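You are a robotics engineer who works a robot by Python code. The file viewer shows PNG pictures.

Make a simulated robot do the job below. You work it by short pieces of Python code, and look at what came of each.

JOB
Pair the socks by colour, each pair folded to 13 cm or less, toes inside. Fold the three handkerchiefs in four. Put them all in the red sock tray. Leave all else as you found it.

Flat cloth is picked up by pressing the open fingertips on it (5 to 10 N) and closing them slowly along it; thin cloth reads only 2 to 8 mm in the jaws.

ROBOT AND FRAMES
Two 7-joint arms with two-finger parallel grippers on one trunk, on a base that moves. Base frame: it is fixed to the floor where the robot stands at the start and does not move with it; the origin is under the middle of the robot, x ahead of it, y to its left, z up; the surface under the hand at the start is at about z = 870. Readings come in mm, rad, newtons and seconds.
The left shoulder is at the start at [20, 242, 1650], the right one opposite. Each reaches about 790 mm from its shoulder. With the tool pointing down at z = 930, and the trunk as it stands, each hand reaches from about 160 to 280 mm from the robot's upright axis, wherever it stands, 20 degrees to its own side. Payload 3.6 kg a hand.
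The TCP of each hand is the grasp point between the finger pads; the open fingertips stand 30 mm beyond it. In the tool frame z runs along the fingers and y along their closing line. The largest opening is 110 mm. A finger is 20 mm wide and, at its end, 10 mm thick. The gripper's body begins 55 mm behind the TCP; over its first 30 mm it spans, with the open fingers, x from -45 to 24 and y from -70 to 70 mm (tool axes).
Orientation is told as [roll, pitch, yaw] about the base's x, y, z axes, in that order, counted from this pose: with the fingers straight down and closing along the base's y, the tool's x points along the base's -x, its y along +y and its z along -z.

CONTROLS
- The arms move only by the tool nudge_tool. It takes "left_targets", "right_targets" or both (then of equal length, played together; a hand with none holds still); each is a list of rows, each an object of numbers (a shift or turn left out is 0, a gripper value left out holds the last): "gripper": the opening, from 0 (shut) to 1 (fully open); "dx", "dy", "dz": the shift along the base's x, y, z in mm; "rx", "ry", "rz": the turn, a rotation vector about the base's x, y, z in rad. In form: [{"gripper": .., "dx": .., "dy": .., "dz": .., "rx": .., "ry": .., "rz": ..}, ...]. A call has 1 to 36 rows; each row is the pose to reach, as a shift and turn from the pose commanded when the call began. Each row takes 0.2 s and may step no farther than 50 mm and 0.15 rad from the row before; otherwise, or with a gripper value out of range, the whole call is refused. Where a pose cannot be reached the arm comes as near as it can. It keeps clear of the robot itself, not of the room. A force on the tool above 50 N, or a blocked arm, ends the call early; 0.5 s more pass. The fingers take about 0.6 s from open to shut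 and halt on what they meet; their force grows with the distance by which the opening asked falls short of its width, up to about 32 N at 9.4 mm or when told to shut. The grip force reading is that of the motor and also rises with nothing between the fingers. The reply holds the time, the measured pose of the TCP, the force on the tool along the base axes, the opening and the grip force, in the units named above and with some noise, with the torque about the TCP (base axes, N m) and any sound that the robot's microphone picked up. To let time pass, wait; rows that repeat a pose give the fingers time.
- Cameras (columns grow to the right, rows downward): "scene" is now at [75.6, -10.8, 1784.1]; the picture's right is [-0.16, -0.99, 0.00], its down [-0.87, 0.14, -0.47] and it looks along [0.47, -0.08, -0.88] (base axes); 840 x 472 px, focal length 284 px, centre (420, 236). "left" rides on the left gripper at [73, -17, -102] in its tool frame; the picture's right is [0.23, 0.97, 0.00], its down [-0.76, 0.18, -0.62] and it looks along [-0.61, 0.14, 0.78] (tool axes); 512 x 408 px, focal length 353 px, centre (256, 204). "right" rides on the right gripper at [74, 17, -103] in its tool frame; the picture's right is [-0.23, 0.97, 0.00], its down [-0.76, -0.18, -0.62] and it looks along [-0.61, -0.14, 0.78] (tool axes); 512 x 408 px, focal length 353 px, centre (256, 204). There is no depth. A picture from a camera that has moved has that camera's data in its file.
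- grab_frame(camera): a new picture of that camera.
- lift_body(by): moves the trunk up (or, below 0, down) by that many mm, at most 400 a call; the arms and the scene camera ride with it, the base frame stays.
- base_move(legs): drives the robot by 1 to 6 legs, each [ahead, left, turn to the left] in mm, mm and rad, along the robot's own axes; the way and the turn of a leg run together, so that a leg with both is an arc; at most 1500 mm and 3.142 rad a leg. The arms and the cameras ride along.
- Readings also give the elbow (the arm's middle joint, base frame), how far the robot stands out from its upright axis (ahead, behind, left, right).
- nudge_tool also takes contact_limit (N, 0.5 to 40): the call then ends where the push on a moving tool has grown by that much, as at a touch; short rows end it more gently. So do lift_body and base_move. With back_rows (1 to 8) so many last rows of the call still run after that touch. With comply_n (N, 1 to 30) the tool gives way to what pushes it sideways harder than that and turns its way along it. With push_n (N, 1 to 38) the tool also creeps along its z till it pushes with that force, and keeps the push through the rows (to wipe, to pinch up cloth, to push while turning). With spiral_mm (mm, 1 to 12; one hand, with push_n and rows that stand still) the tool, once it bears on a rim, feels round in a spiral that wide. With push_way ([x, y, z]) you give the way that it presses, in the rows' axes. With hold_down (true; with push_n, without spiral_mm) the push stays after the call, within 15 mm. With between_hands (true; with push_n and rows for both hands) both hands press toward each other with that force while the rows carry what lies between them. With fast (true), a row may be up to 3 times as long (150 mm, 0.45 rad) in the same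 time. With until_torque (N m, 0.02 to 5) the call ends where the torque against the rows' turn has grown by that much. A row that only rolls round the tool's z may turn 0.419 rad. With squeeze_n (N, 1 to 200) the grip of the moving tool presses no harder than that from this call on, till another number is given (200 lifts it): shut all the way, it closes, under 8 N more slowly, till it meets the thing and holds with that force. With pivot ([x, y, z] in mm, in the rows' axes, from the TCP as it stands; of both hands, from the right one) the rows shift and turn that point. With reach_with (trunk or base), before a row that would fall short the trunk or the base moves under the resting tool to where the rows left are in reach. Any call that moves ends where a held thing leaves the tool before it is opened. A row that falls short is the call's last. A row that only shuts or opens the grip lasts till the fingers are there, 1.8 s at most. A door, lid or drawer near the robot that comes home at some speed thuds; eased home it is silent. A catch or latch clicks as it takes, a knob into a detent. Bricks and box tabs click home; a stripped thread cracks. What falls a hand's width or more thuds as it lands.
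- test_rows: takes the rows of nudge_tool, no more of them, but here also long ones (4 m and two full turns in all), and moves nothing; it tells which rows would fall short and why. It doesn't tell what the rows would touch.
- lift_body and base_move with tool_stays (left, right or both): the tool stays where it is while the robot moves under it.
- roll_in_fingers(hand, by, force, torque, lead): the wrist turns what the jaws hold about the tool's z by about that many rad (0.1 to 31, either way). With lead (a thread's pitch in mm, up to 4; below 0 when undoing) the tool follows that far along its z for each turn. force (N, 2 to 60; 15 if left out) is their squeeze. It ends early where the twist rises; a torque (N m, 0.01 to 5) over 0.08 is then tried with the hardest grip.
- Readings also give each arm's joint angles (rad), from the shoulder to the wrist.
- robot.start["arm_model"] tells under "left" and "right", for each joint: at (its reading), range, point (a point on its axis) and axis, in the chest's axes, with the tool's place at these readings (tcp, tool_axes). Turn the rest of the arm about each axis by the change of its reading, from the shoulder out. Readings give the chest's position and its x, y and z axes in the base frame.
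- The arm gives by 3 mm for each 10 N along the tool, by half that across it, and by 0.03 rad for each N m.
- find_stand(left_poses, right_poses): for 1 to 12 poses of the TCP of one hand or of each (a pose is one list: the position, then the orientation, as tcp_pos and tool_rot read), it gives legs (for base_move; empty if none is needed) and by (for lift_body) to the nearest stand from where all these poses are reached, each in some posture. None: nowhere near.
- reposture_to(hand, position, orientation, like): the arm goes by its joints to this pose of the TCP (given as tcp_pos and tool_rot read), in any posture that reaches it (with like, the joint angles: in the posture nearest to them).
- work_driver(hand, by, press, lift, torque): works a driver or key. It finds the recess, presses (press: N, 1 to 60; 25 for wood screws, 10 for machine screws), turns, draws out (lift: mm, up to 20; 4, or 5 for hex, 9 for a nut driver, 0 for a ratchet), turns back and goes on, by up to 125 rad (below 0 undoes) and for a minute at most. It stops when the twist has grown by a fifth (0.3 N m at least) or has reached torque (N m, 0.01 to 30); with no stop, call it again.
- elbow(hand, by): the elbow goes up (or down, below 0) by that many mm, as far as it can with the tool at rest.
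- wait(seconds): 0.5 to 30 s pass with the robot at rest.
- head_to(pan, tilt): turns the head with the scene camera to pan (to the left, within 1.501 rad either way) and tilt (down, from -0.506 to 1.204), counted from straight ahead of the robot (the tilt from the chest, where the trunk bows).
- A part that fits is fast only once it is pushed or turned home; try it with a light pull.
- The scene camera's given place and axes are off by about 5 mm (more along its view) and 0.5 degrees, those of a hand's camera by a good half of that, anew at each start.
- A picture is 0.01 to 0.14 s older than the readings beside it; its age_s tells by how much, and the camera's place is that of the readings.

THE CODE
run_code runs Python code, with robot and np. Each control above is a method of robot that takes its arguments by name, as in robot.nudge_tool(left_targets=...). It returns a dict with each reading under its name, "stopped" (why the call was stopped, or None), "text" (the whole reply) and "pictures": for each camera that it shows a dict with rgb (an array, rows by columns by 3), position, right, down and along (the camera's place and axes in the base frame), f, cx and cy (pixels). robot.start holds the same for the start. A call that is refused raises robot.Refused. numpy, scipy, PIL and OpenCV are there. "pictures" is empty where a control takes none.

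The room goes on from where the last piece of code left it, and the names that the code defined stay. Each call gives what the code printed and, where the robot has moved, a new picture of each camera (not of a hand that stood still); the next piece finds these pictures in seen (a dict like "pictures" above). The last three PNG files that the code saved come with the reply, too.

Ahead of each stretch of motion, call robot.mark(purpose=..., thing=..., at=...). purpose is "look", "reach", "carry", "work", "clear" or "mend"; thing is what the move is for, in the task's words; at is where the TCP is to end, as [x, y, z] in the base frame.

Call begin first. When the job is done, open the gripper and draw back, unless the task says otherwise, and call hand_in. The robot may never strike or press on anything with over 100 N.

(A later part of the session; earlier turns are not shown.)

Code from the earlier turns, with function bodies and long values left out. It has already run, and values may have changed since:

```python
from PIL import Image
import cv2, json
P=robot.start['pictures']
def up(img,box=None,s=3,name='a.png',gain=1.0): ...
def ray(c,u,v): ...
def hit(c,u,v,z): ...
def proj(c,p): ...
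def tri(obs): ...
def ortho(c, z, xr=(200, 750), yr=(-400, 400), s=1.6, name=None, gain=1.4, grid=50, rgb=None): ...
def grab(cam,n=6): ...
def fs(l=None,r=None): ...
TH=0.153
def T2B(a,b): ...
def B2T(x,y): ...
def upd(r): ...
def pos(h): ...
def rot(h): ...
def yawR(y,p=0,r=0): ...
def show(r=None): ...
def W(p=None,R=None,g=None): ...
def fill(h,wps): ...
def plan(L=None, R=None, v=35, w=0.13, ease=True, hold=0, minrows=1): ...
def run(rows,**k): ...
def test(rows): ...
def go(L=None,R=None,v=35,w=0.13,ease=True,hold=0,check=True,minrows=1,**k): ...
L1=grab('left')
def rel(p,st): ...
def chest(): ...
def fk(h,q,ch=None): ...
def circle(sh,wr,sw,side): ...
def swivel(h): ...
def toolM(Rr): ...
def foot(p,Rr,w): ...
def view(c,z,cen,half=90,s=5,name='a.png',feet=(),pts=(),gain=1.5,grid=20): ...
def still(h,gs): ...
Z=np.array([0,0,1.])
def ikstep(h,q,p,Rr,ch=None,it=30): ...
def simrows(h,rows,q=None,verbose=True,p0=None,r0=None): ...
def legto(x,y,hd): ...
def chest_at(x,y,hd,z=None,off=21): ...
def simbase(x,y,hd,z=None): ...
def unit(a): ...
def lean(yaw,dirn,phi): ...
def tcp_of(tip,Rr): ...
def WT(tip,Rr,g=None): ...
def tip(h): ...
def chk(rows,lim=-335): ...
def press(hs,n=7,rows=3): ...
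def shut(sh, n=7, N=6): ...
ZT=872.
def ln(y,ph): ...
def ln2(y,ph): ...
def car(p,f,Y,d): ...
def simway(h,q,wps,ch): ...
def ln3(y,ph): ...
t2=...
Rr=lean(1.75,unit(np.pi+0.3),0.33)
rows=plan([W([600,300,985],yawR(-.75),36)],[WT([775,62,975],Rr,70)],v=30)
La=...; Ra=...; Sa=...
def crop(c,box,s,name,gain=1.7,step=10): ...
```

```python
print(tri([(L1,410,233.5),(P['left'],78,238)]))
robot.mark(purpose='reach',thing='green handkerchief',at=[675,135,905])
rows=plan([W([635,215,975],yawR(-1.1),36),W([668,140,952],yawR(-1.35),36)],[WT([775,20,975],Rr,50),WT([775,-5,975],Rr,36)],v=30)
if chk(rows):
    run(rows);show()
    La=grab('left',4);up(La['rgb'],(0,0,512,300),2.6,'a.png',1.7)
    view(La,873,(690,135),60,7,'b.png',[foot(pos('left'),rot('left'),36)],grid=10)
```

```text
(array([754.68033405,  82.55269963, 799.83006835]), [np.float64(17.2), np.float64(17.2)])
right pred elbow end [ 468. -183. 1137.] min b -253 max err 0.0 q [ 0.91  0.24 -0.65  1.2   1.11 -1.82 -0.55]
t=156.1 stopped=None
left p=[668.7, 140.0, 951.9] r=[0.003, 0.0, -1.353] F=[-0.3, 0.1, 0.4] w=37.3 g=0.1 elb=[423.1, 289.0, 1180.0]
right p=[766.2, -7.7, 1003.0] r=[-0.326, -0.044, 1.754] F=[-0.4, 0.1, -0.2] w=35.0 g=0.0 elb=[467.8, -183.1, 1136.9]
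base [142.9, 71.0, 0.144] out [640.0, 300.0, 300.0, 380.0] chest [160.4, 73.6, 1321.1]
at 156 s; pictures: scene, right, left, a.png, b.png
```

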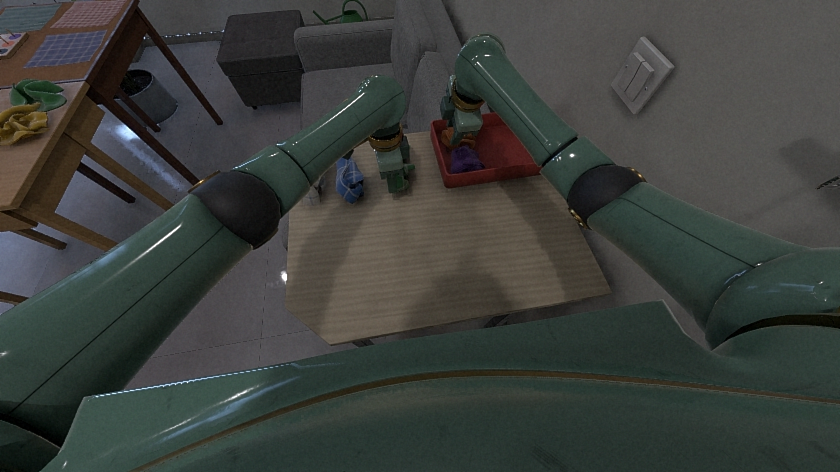

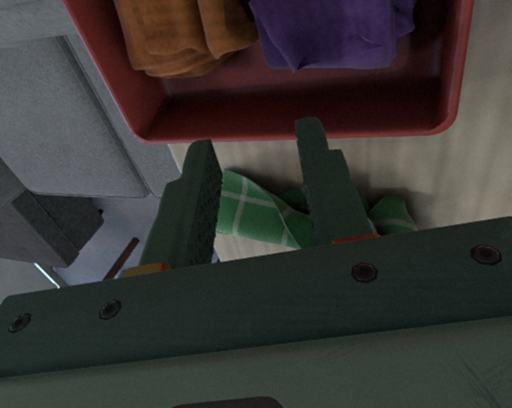

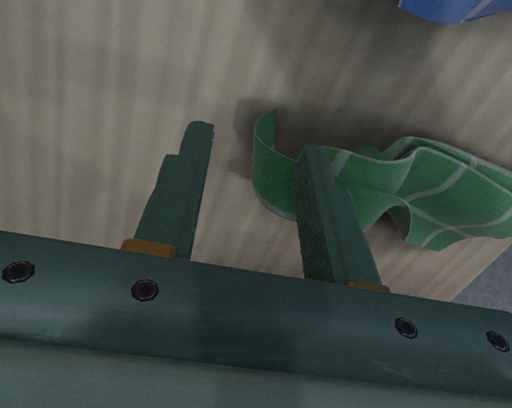

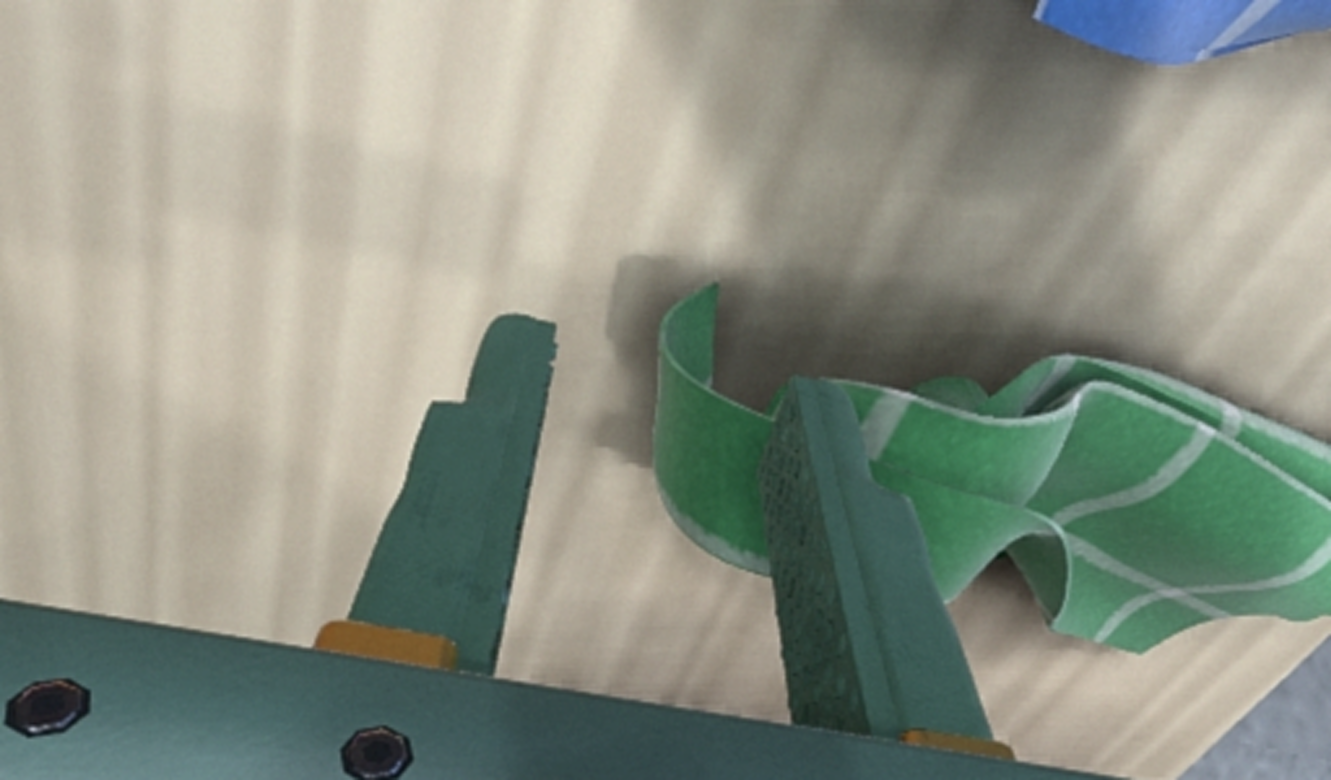

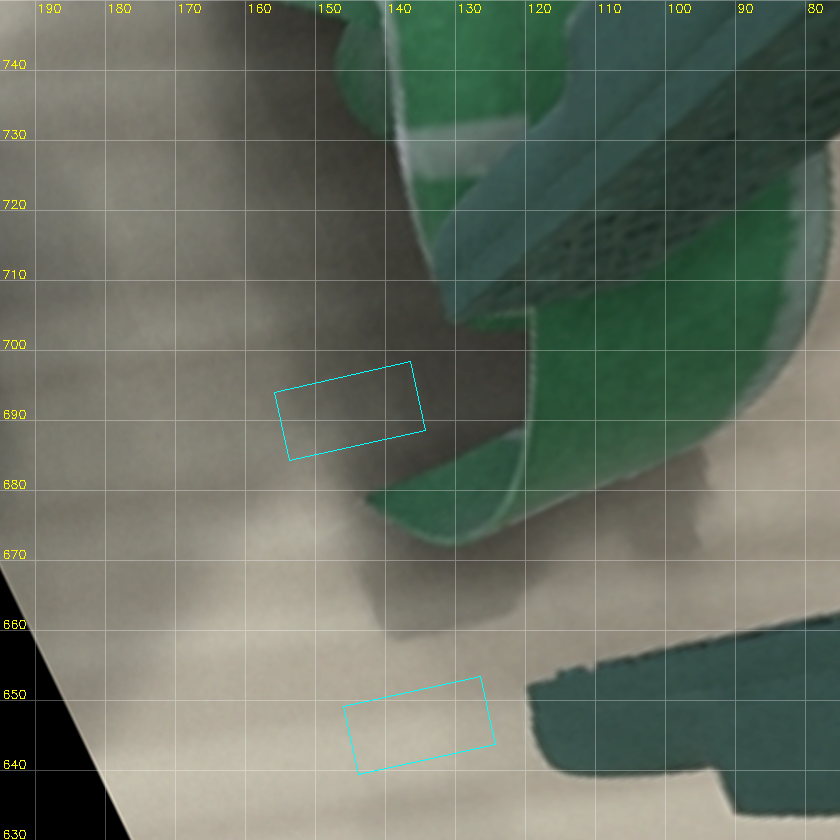

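```python
e=np.array([0.40,-0.917,0]);yB=-1.16
RB=lean(yB,-e,0.54);gB=np.array([678,132.5,878.5])
rows=plan([WT(gB-e*32+Z*26,RB,20),WT(gB-e*24+Z*1,RB,20)],None,v=[18,14],w=.12)
if chk(rows):
    run(rows);show()
    La=grab('left',3);up(La['rgb'],(100,0,460,300),3.2,'a.png',1.9)
    print(tip('left'))
```

```text
t=158.1 stopped=None
left p=[661.9, 168.5, 904.6] r=[-0.002, -0.539, -1.162] F=[-0.4, 0.1, 0.3] w=21.4 g=0.0 elb=[362.9, 378.8, 1105.0]
right p=[766.3, -7.6, 1003.1] r=[-0.326, -0.042, 1.754] F=[-0.2, 0.3, 0.0] w=35.0 g=0.1 elb=[467.8, -183.1, 1136.9]
base [142.9, 71.0, 0.144] out [640.0, 300.0, 350.0, 380.0] chest [160.5, 73.6, 1321.1]
[667.96585119 154.34666118 878.85337984]
at 158 s; pictures: scene, left, a.png
```

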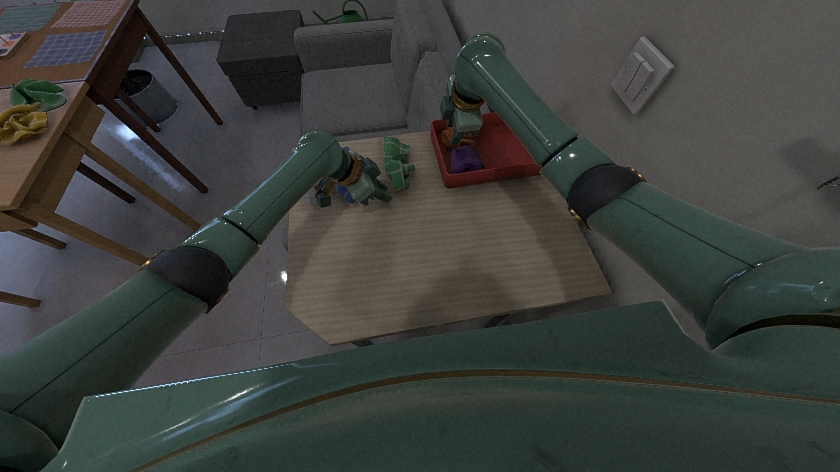

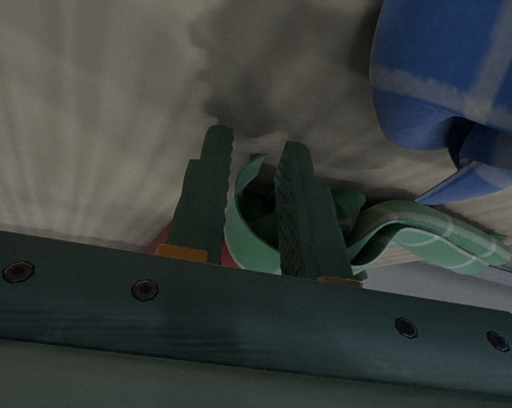

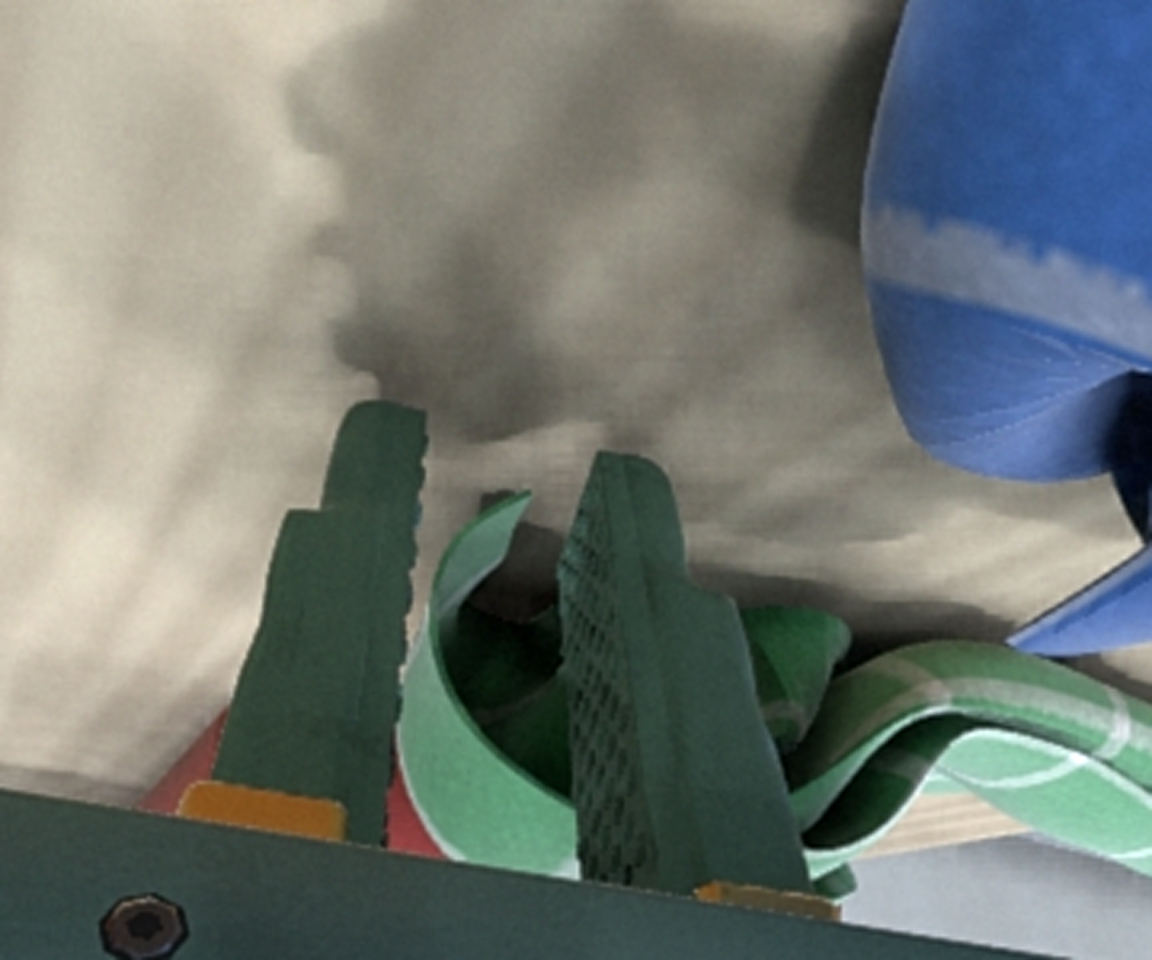

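```python
go([WT(gB+e*3+[-1,0,0],RB,20),WT(gB+e*4+[-1,0,0],RB,0)],None,v=[9,.4],ease=False,hold=0);show()
La=grab('left',2);up(La['rgb'],(100,0,460,300),3.2,'a.png',1.9)
```

```text
t=160.5 stopped=None
left p=[672.5, 142.8, 904.8] r=[0.005, -0.543, -1.157] F=[-0.4, 0.0, 0.3] w=1.8 g=28.7 elb=[372.8, 356.1, 1111.0]
right p=[766.3, -7.7, 1003.1] r=[-0.326, -0.044, 1.754] F=[-0.3, 0.2, -0.1] w=35.0 g=0.0 elb=[467.8, -183.1, 1136.9]
base [142.9, 71.0, 0.144] out [640.0, 300.0, 330.0, 380.0] chest [160.4, 73.6, 1321.1]
at 161 s; pictures: scene, left, a.png
```

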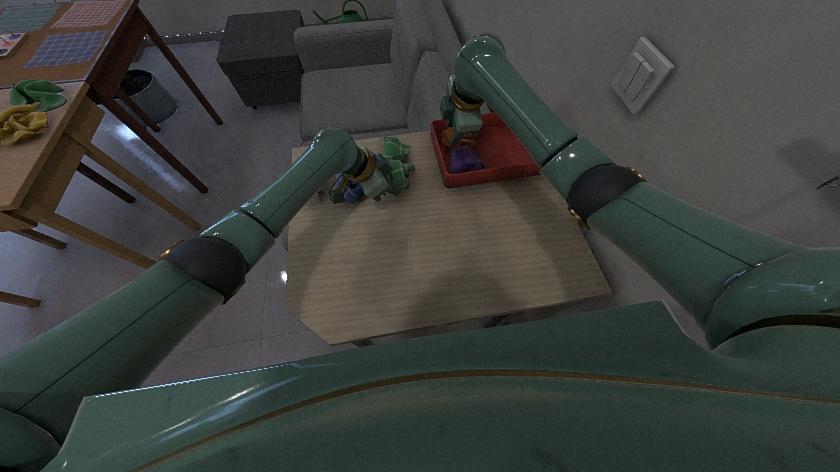

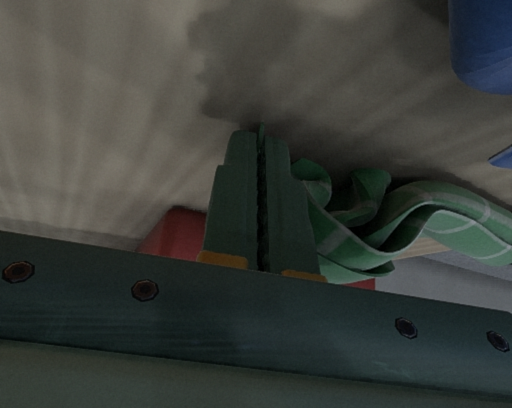

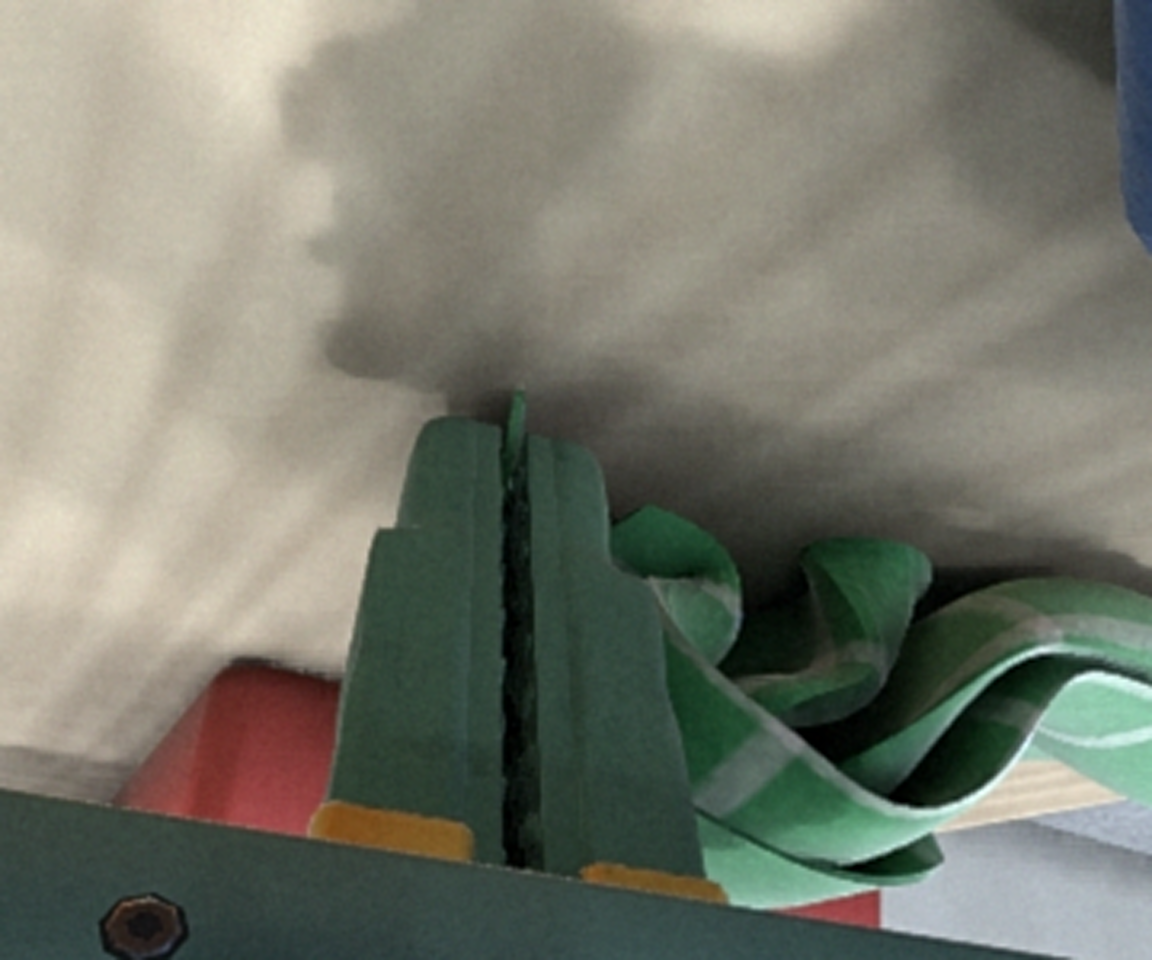

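```python
t0=tip('left')
wp=[WT(t0+[-30,0,8],lean(-1.05,-e,.42)),WT([560,135,888],lean(-.7,-e,.15)),WT([468,165,888],yawR(-.4))]
rows=plan(wp,None,v=[18,24,24],w=.12)
if chk(rows):
    robot.mark(purpose='work',thing='green handkerchief',at=list(wp[-1][0]))
    run(rows);show()
    Sa=grab('scene',5);crop(Sa,(330,130,470,280),7,'a.png',1.5)
    Ra=grab('right',3);crop(Ra,(200,60,512,260),4,'b.png',1.8,20)
```

```text
t=163.1 stopped=None
left p=[467.3, 165.3, 917.5] r=[-0.007, -0.005, -0.401] F=[-0.3, -0.1, -0.1] w=1.8 g=29.0 elb=[319.1, 414.1, 1080.0]
right p=[766.2, -7.7, 1003.2] r=[-0.326, -0.044, 1.754] F=[-0.5, -0.1, -0.1] w=35.0 g=0.0 elb=[467.8, -183.1, 1136.9]
base [142.9, 71.0, 0.144] out [640.0, 300.0, 380.0, 380.0] chest [160.3, 73.6, 1321.1]
at 163 s; pictures: scene, left, a.png, b.png
```

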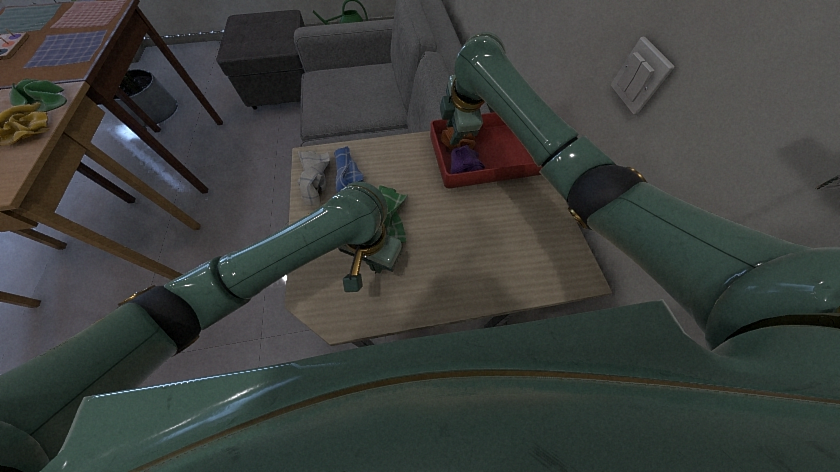

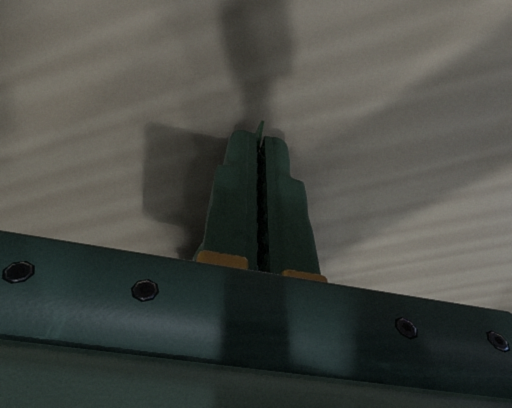

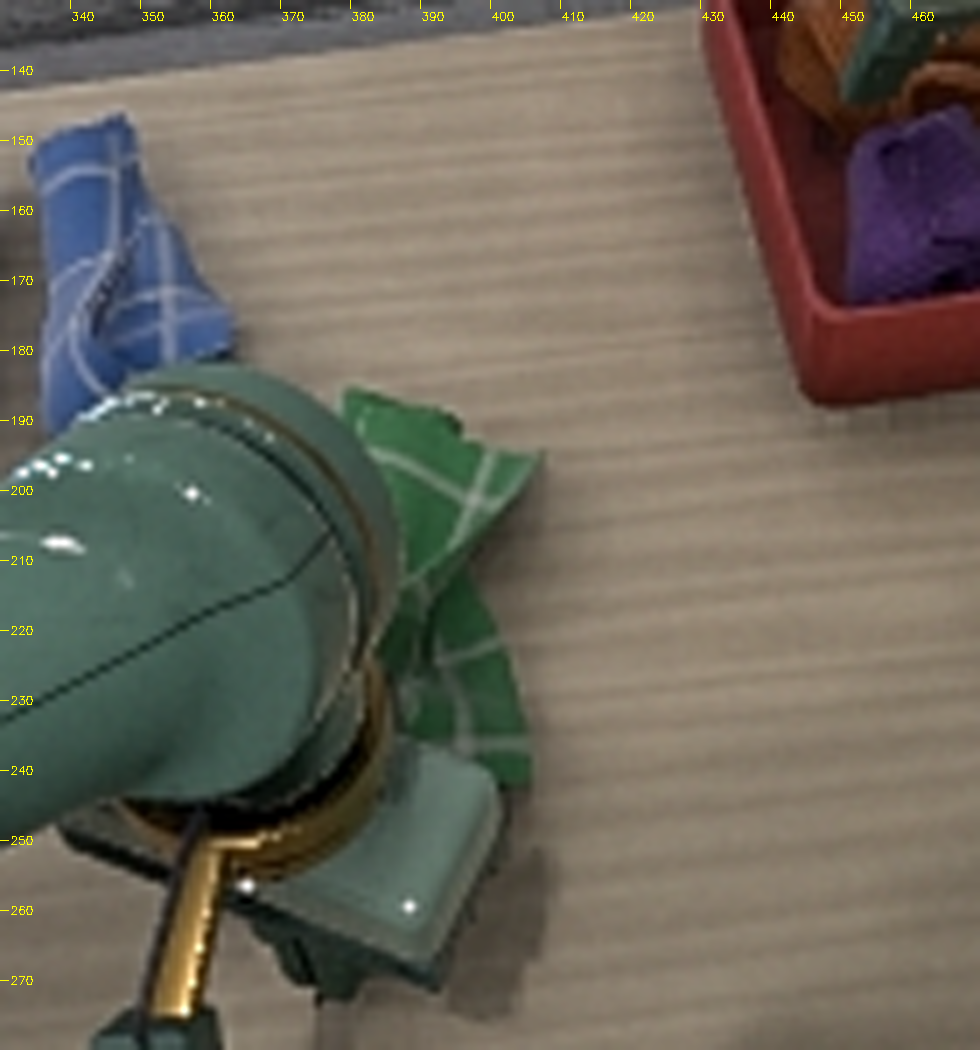

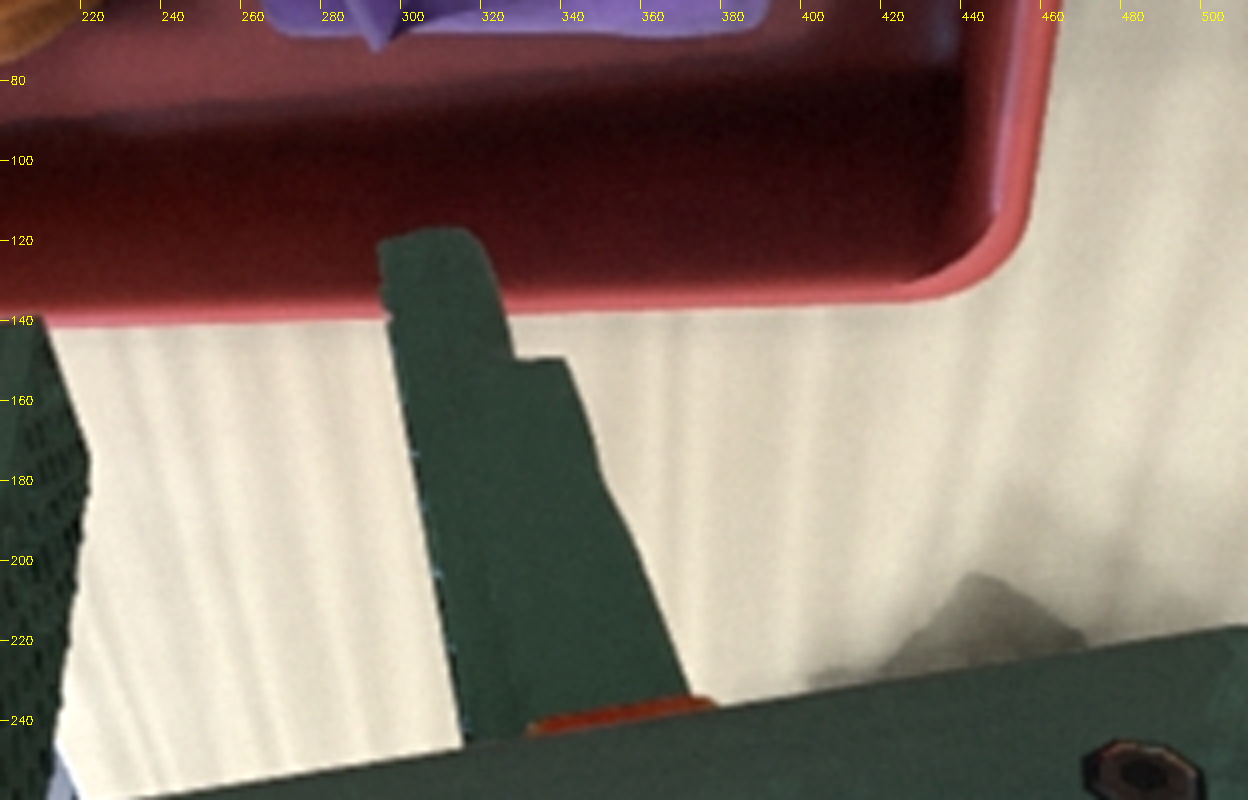

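```python
print(hit(Sa,407.5,194.5,885))
robot.mark(purpose='reach',thing='green handkerchief',at=[655,105,905])
rows=plan(None,[WT([700,30,960],lean(1.75,unit(np.pi+0.3),0.15),30),WT([650,72,925],yawR(1.73),30)],v=30)
if chk(rows):
    run(rows);show()
    Ra=grab('right',3);crop(Ra,(130,30,512,280),3.4,'b.png',1.8,20)
    Sb=grab('scene',3)
```

```text
[666.52306611  99.25189855 885.        ]
right pred elbow end [ 443. -127. 1108.] min b -249 max err 0.0 q [ 0.81  0.06 -0.72  1.23  1.32 -2.24 -0.11]
t=165.7 stopped=None
left p=[467.8, 165.3, 918.0] r=[-0.007, -0.005, -0.403] F=[-0.1, -0.3, 0.1] w=1.8 g=29.0 elb=[319.1, 414.1, 1080.0]
right p=[651.1, 71.8, 955.6] r=[-0.007, 0.005, 1.733] F=[-0.3, 0.3, -0.1] w=29.0 g=0.2 elb=[444.0, -128.0, 1109.0]
base [142.9, 71.0, 0.144] out [560.0, 300.0, 380.0, 320.0] chest [160.4, 73.6, 1321.1]
at 166 s; pictures: scene, right, b.png
```

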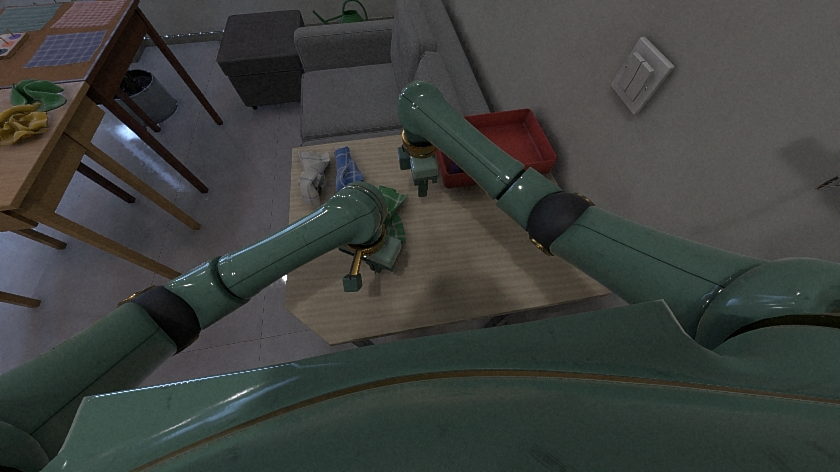

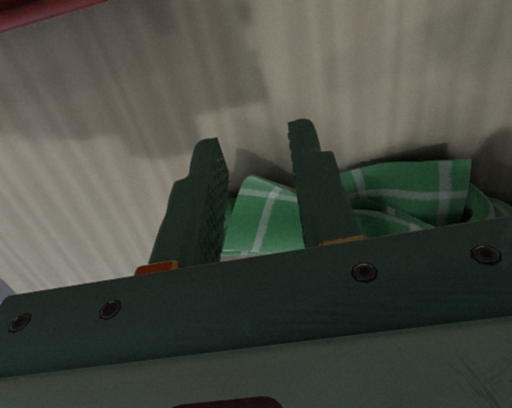

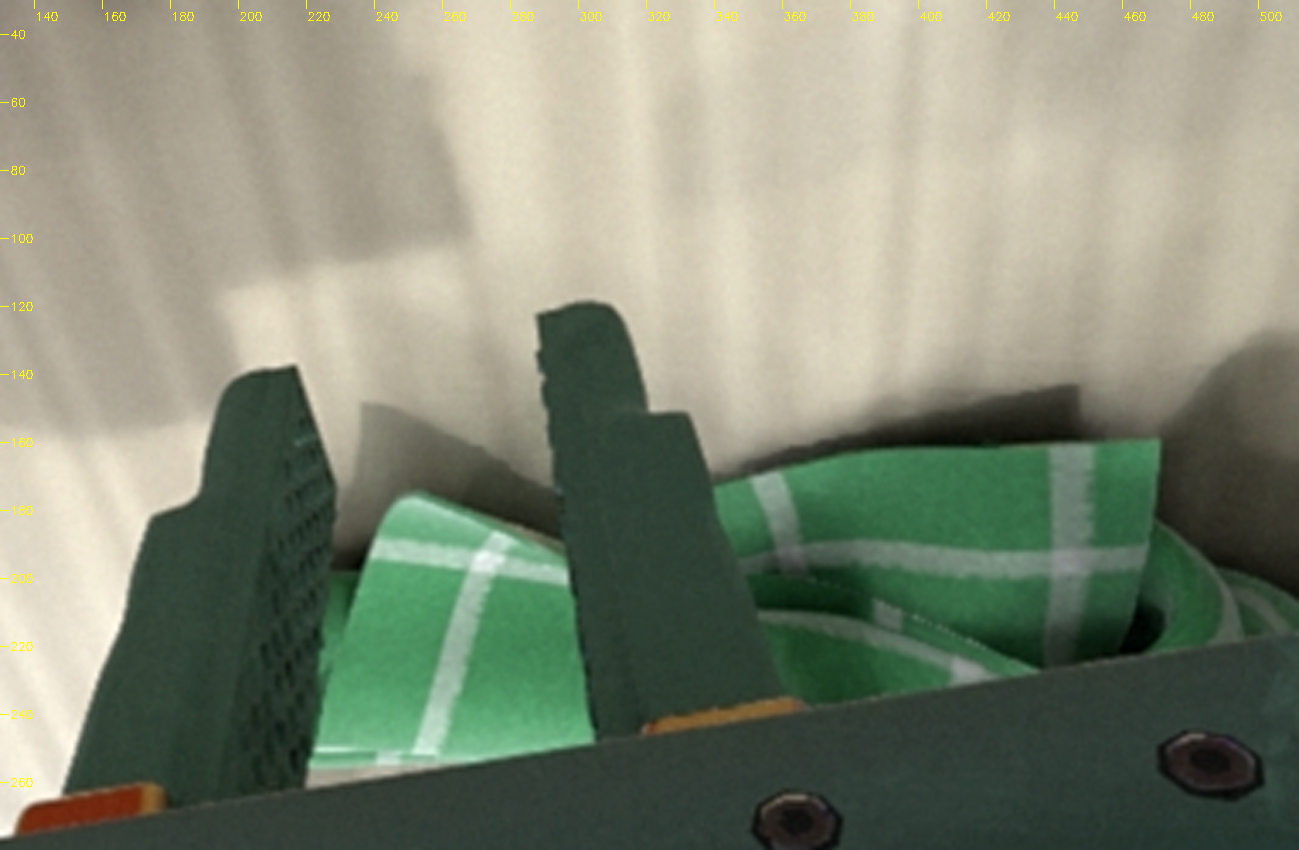

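```python
def fixS(c):
    c=dict(c);c['position']=np.array(c['position'])+[-4,3,0];return c
Sf=fixS(Sa)
print('A',tri([(Ra,251,174),(Sf,407.5,194.5)]))
print('cross',tri([(Ra,272,196),(Sf,398,201.5)]))
print('line at far edge',tri([(Ra,239,191),(Sf,400,194.5)]))
print('line at free edge',tri([(Ra,277,186),(Sf,402,202.5)]))
print('D',tri([(Ra,471,159),(Sf,406,242.5)]))
```

```text
A (array([655.58895823, 102.6696567 , 896.00836577]), [np.float64(1.3), np.float64(1.3)])
cross (array([644.27243059, 126.7602759 , 884.19035679]), [np.float64(2.0), np.float64(2.0)])
line at far edge (array([664.39055211, 121.78731464, 884.86729987]), [np.float64(1.5), np.float64(1.5)])
line at free edge (array([640.59102036, 117.38098401, 885.92307279]), [np.float64(2.8), np.float64(2.8)])
D (array([530.94425992, 106.94824593, 884.0438143 ]), [np.float64(2.3), np.float64(2.3)])
at 166 s; pictures: none, as the robot has not moved
```

```python
o=np.array([-0.03,-1,0]);o/=np.linalg.norm(o);yA=np.arctan2(o[1],o[0])+1.5*np.pi
RA=lean(yA,o,0.65);gA=np.array([652,120,889.5]);print(yA)
rows=plan(None,[WT(gA+o*32+Z*22,RA,30),WT(gA+o*18,RA,30)],v=[25,10],w=.14)
if chk(rows):
    run(rows);show()
    Ra=grab('right',3);crop(Ra,(100,20,420,280),3.6,'a.png',1.9,20);print(tip('right'))
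```

```text
3.1116016487329152
right pred elbow end [ 409. -195. 1076.] min b -272 max err 0.0 q [ 0.63  0.25 -0.65  1.26  1.46 -1.44 -2.12]
t=169.2 stopped=None
left p=[467.7, 165.2, 918.0] r=[-0.007, -0.005, -0.403] F=[0.0, -0.2, 0.2] w=1.8 g=28.4 elb=[319.1, 414.1, 1080.0]
right p=[650.7, 84.0, 913.8] r=[-0.649, -0.002, 3.114] F=[-0.6, 0.4, 0.0] w=29.0 g=0.0 elb=[410.2, -197.0, 1077.9]
base [142.9, 71.0, 0.144] out [590.0, 300.0, 380.0, 380.0] chest [160.4, 73.6, 1321.3]
[651.15245516 102.12611749 889.8993902 ]
at 169 s; pictures: scene, right, a.png
```

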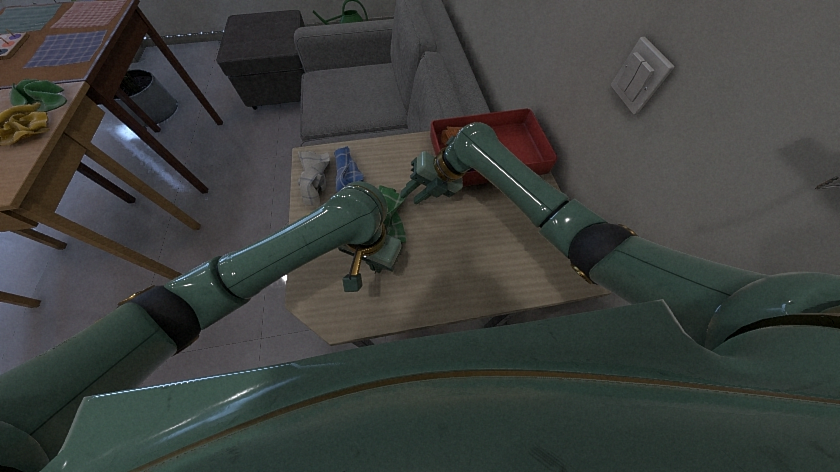

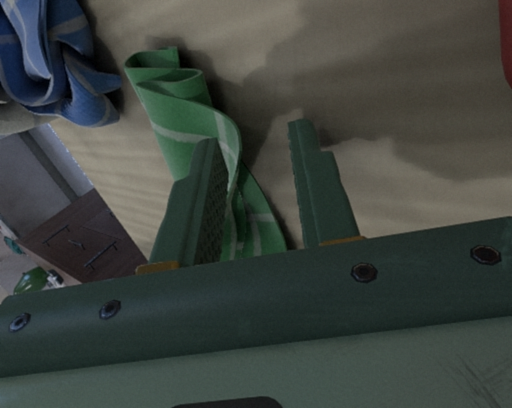

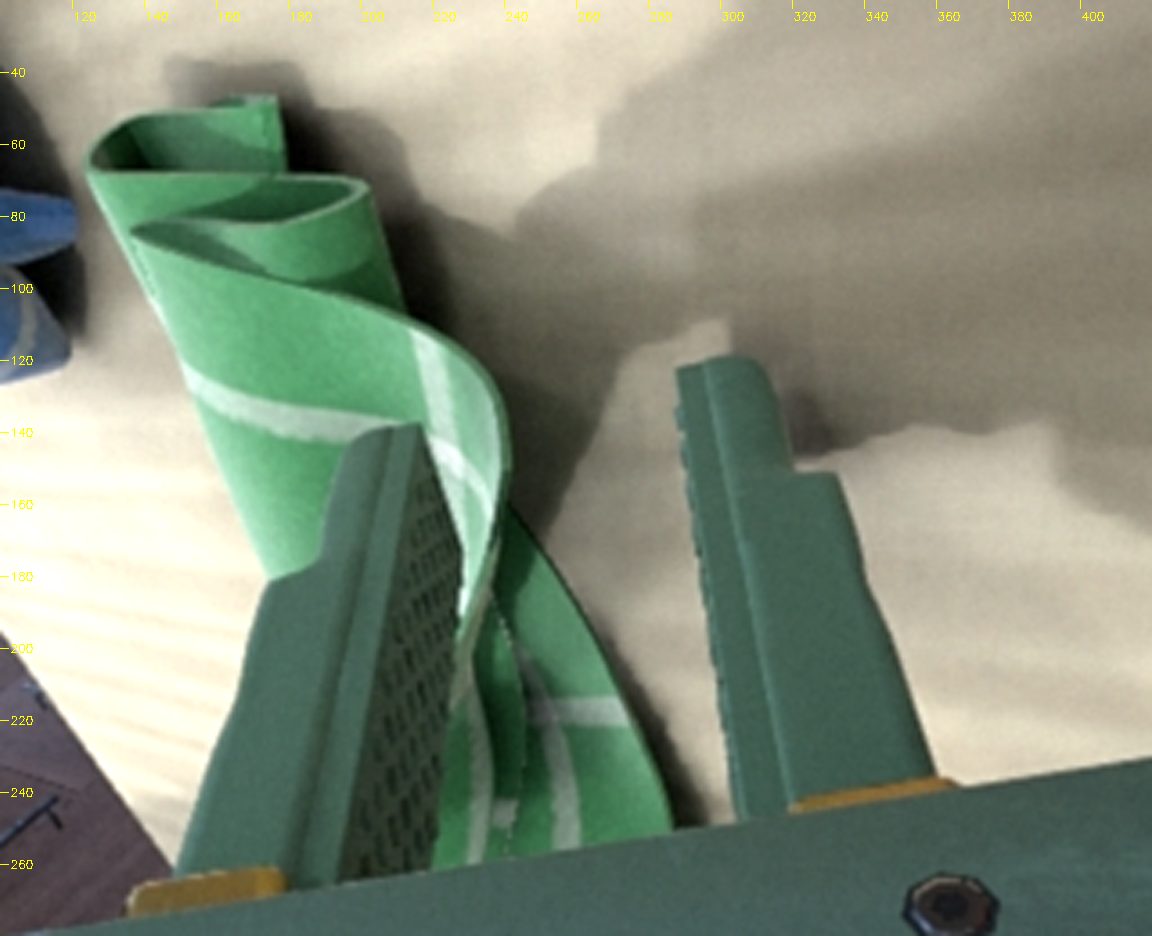

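```python
go(None,[WT(gA+Z*1,RA,26),WT(gA-o*1+Z*0,RA,0)],v=[8,.45],ease=False);show()
Ra=grab('right',2);crop(Ra,(100,20,420,280),3.6,'a.png',1.9,20)
```

```text
t=170.9 stopped=None
left p=[467.8, 165.2, 917.9] r=[-0.007, -0.005, -0.403] F=[-0.1, -0.2, 0.1] w=1.8 g=28.5 elb=[319.1, 414.1, 1080.0]
right p=[652.0, 103.5, 913.3] r=[-0.646, -0.004, 3.114] F=[-0.6, 0.2, -0.4] w=1.8 g=32.0 elb=[415.1, -181.9, 1080.0]
base [142.9, 71.0, 0.144] out [600.0, 300.0, 380.0, 370.0] chest [160.5, 73.6, 1321.2]
at 171 s; pictures: scene, right, a.png
```

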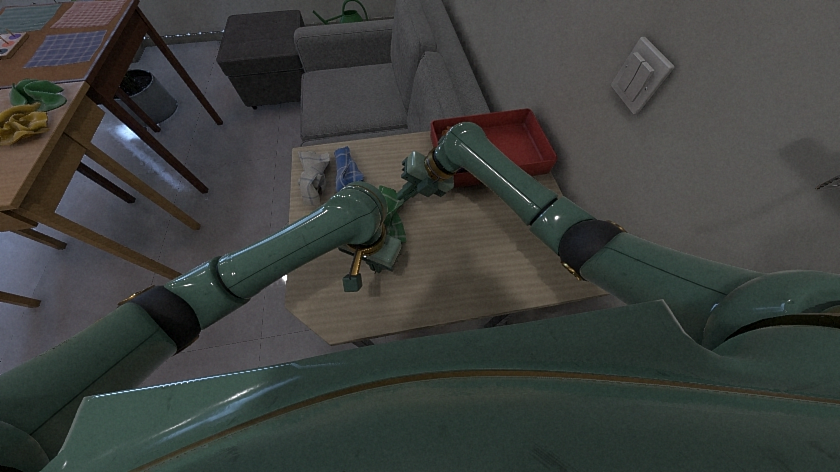

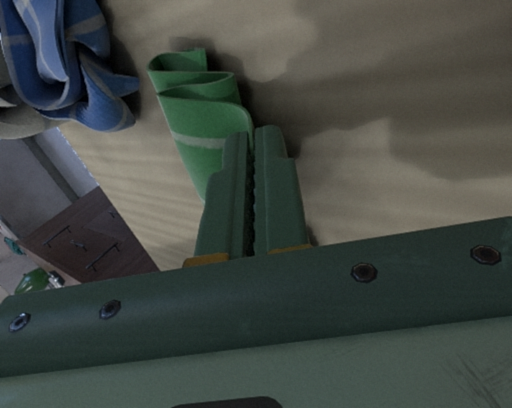

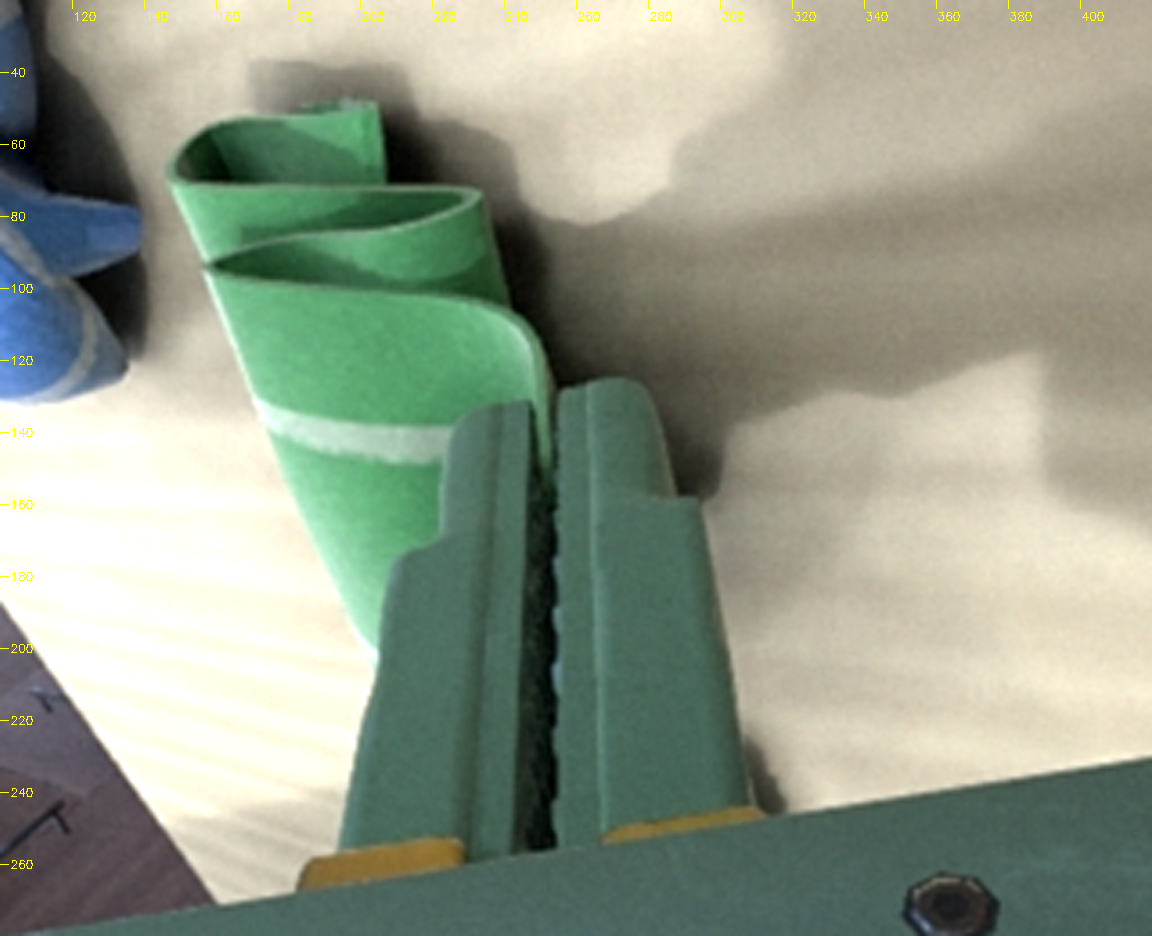

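```python
def TP(a,b,h): return np.r_[T2B(a,b),ZT+h]
AH=unit(TH);BH=unit(TH+np.pi/2)
yL=TH-np.pi/2;yR=TH+np.pi/2
def HL(ph): return lean(yL,-AH,ph)
def HR(ph): return lean(yR,-AH,ph)
tl=tip('left');tr=tip('right')
Lw=[WT(tl+[2,8,50],yawR(-.5)),WT([505,240,1040],lean(-1.0,-AH,.2)),WT(TP(610,193,270),HL(.45))]
Rw=[WT(tr+[0,-5,50],lean(2.95,o,.5)),WT([635,92,1040],lean(2.35,unit(-2.2),.4)),WT(TP(610,-13,270),HR(.45))]
rows=plan(Lw,Rw,v=[22,30,30],w=.12)
if chk(rows,-325):
    robot.mark(purpose='work',thing='green handkerchief',at=list(Lw[-1][0]))
    run(rows);show()
    Sa=grab('scene',3);up(Sa['rgb'],(240,40,560,300),4,'a.png',1.5)
```

```text
right pred elbow end [ 513. -203. 1231.] min b -278 max err 0.0 q [ 1.28  0.35 -1.14  2.    1.88 -2.48  0.76]
t=174.2 stopped=None
left p=[561.0, 281.2, 1169.3] r=[0.457, -0.002, -1.414] F=[-0.1, -1.7, 0.0] w=1.8 g=28.5 elb=[370.1, 508.9, 1221.0]
right p=[590.9, 78.0, 1169.2] r=[-0.452, 0.002, 1.724] F=[-0.9, 2.3, 0.5] w=1.8 g=32.1 elb=[515.0, -205.0, 1238.3]
base [142.9, 70.9, 0.144] out [470.0, 300.0, 470.0, 400.0] chest [160.5, 73.6, 1320.6]
at 175 s; pictures: scene, right, left, a.png
```

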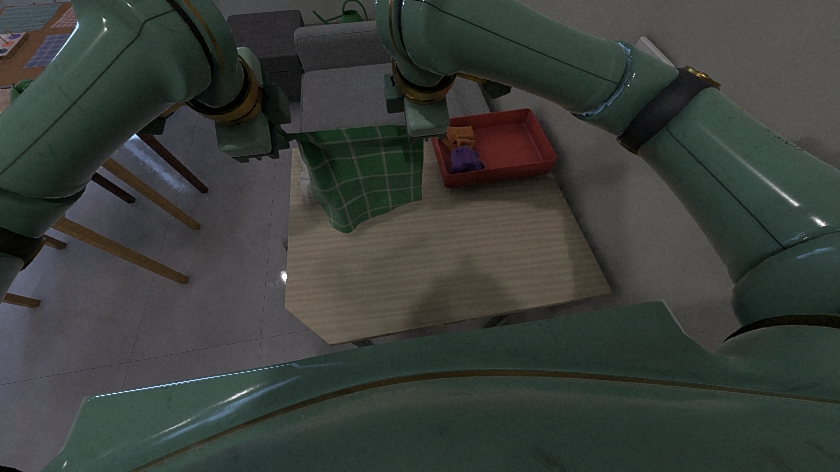

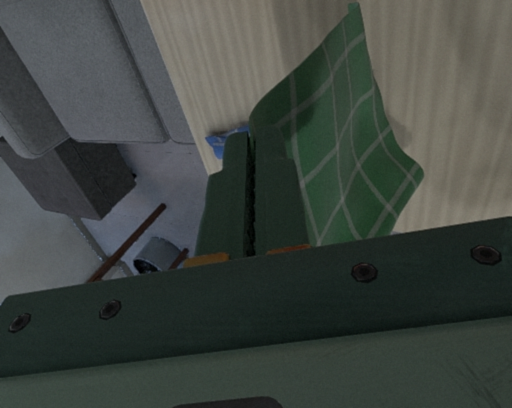

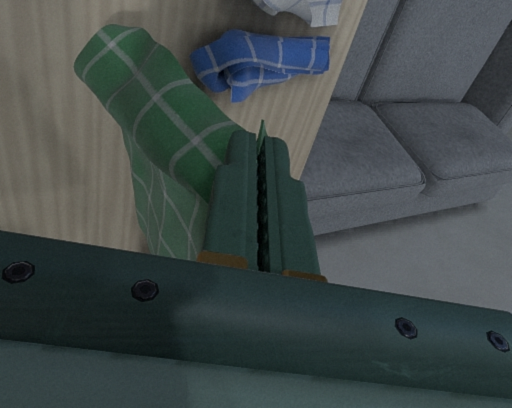

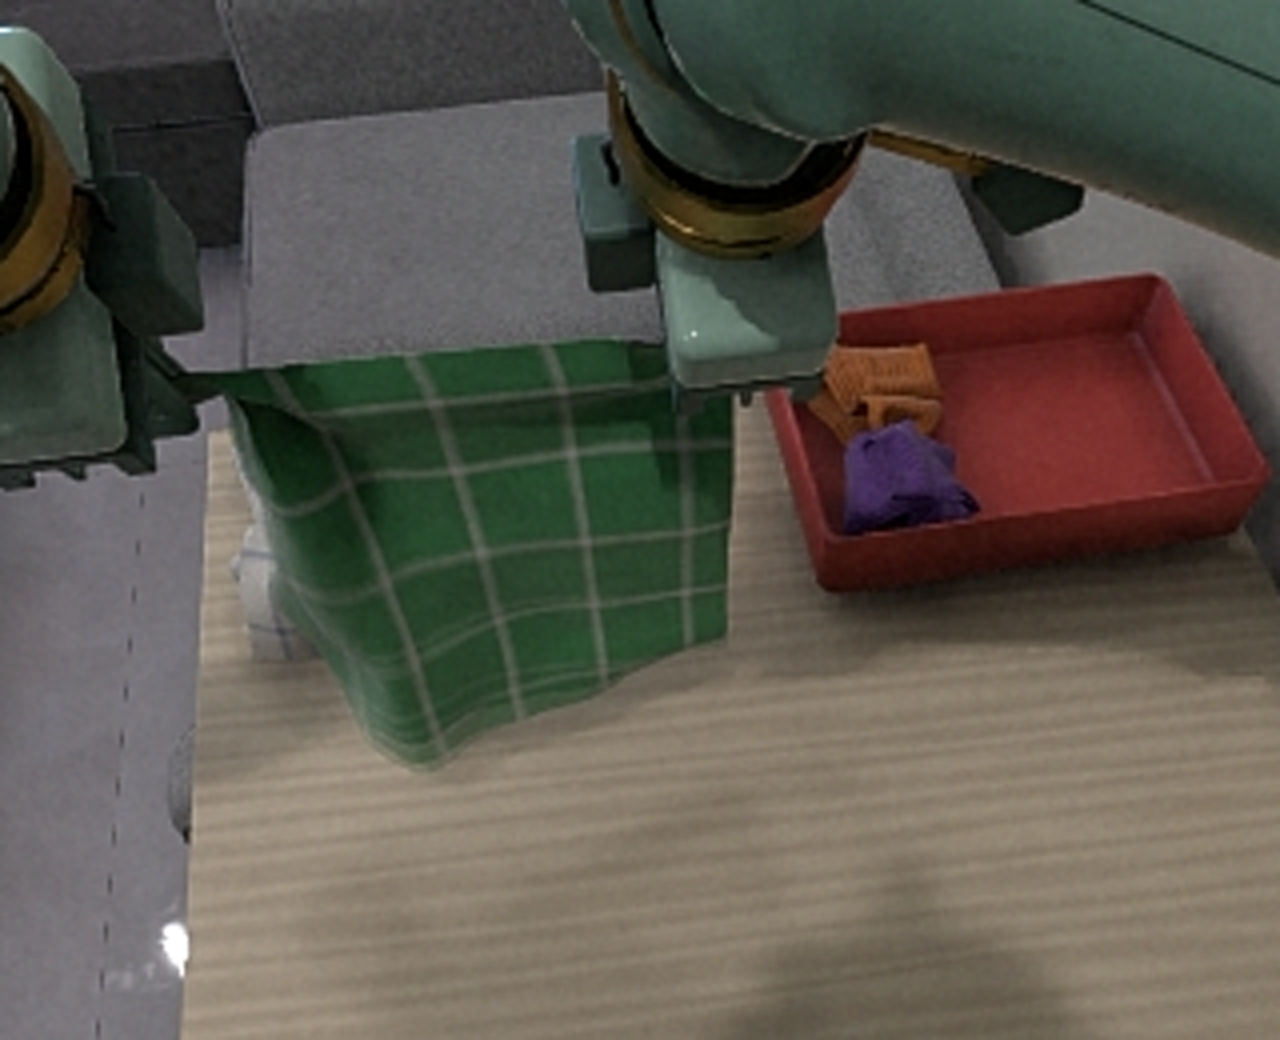

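```python
Ra=grab('right',3);La=grab('left',3);Sf=fixS(Sa)
crop(Ra,(230,0,450,260),4,'a.png',1.9,20);crop(La,(50,0,300,270),4,'b.png',1.9,20)
def tb(p): return np.r_[B2T(*p[:2]),p[2]-ZT].round()
p,e_=tri([(Ra,357,2),(Sf,421.5,199)]);print('BR corner',tb(p),e_)
p,e_=tri([(Ra,423,174),(Sf,346,232)]);print('bulge',tb(p),e_)
print(tb(tip('left')),tb(tip('right')))
```

```text
BR corner [613. -23.  69.] [np.float64(2.4), np.float64(2.4)]
bulge [559. 145.  62.] [np.float64(0.3), np.float64(0.3)]
[611. 192. 270.] [609. -13. 270.]
at 178 s; pictures: a.png, b.png
```

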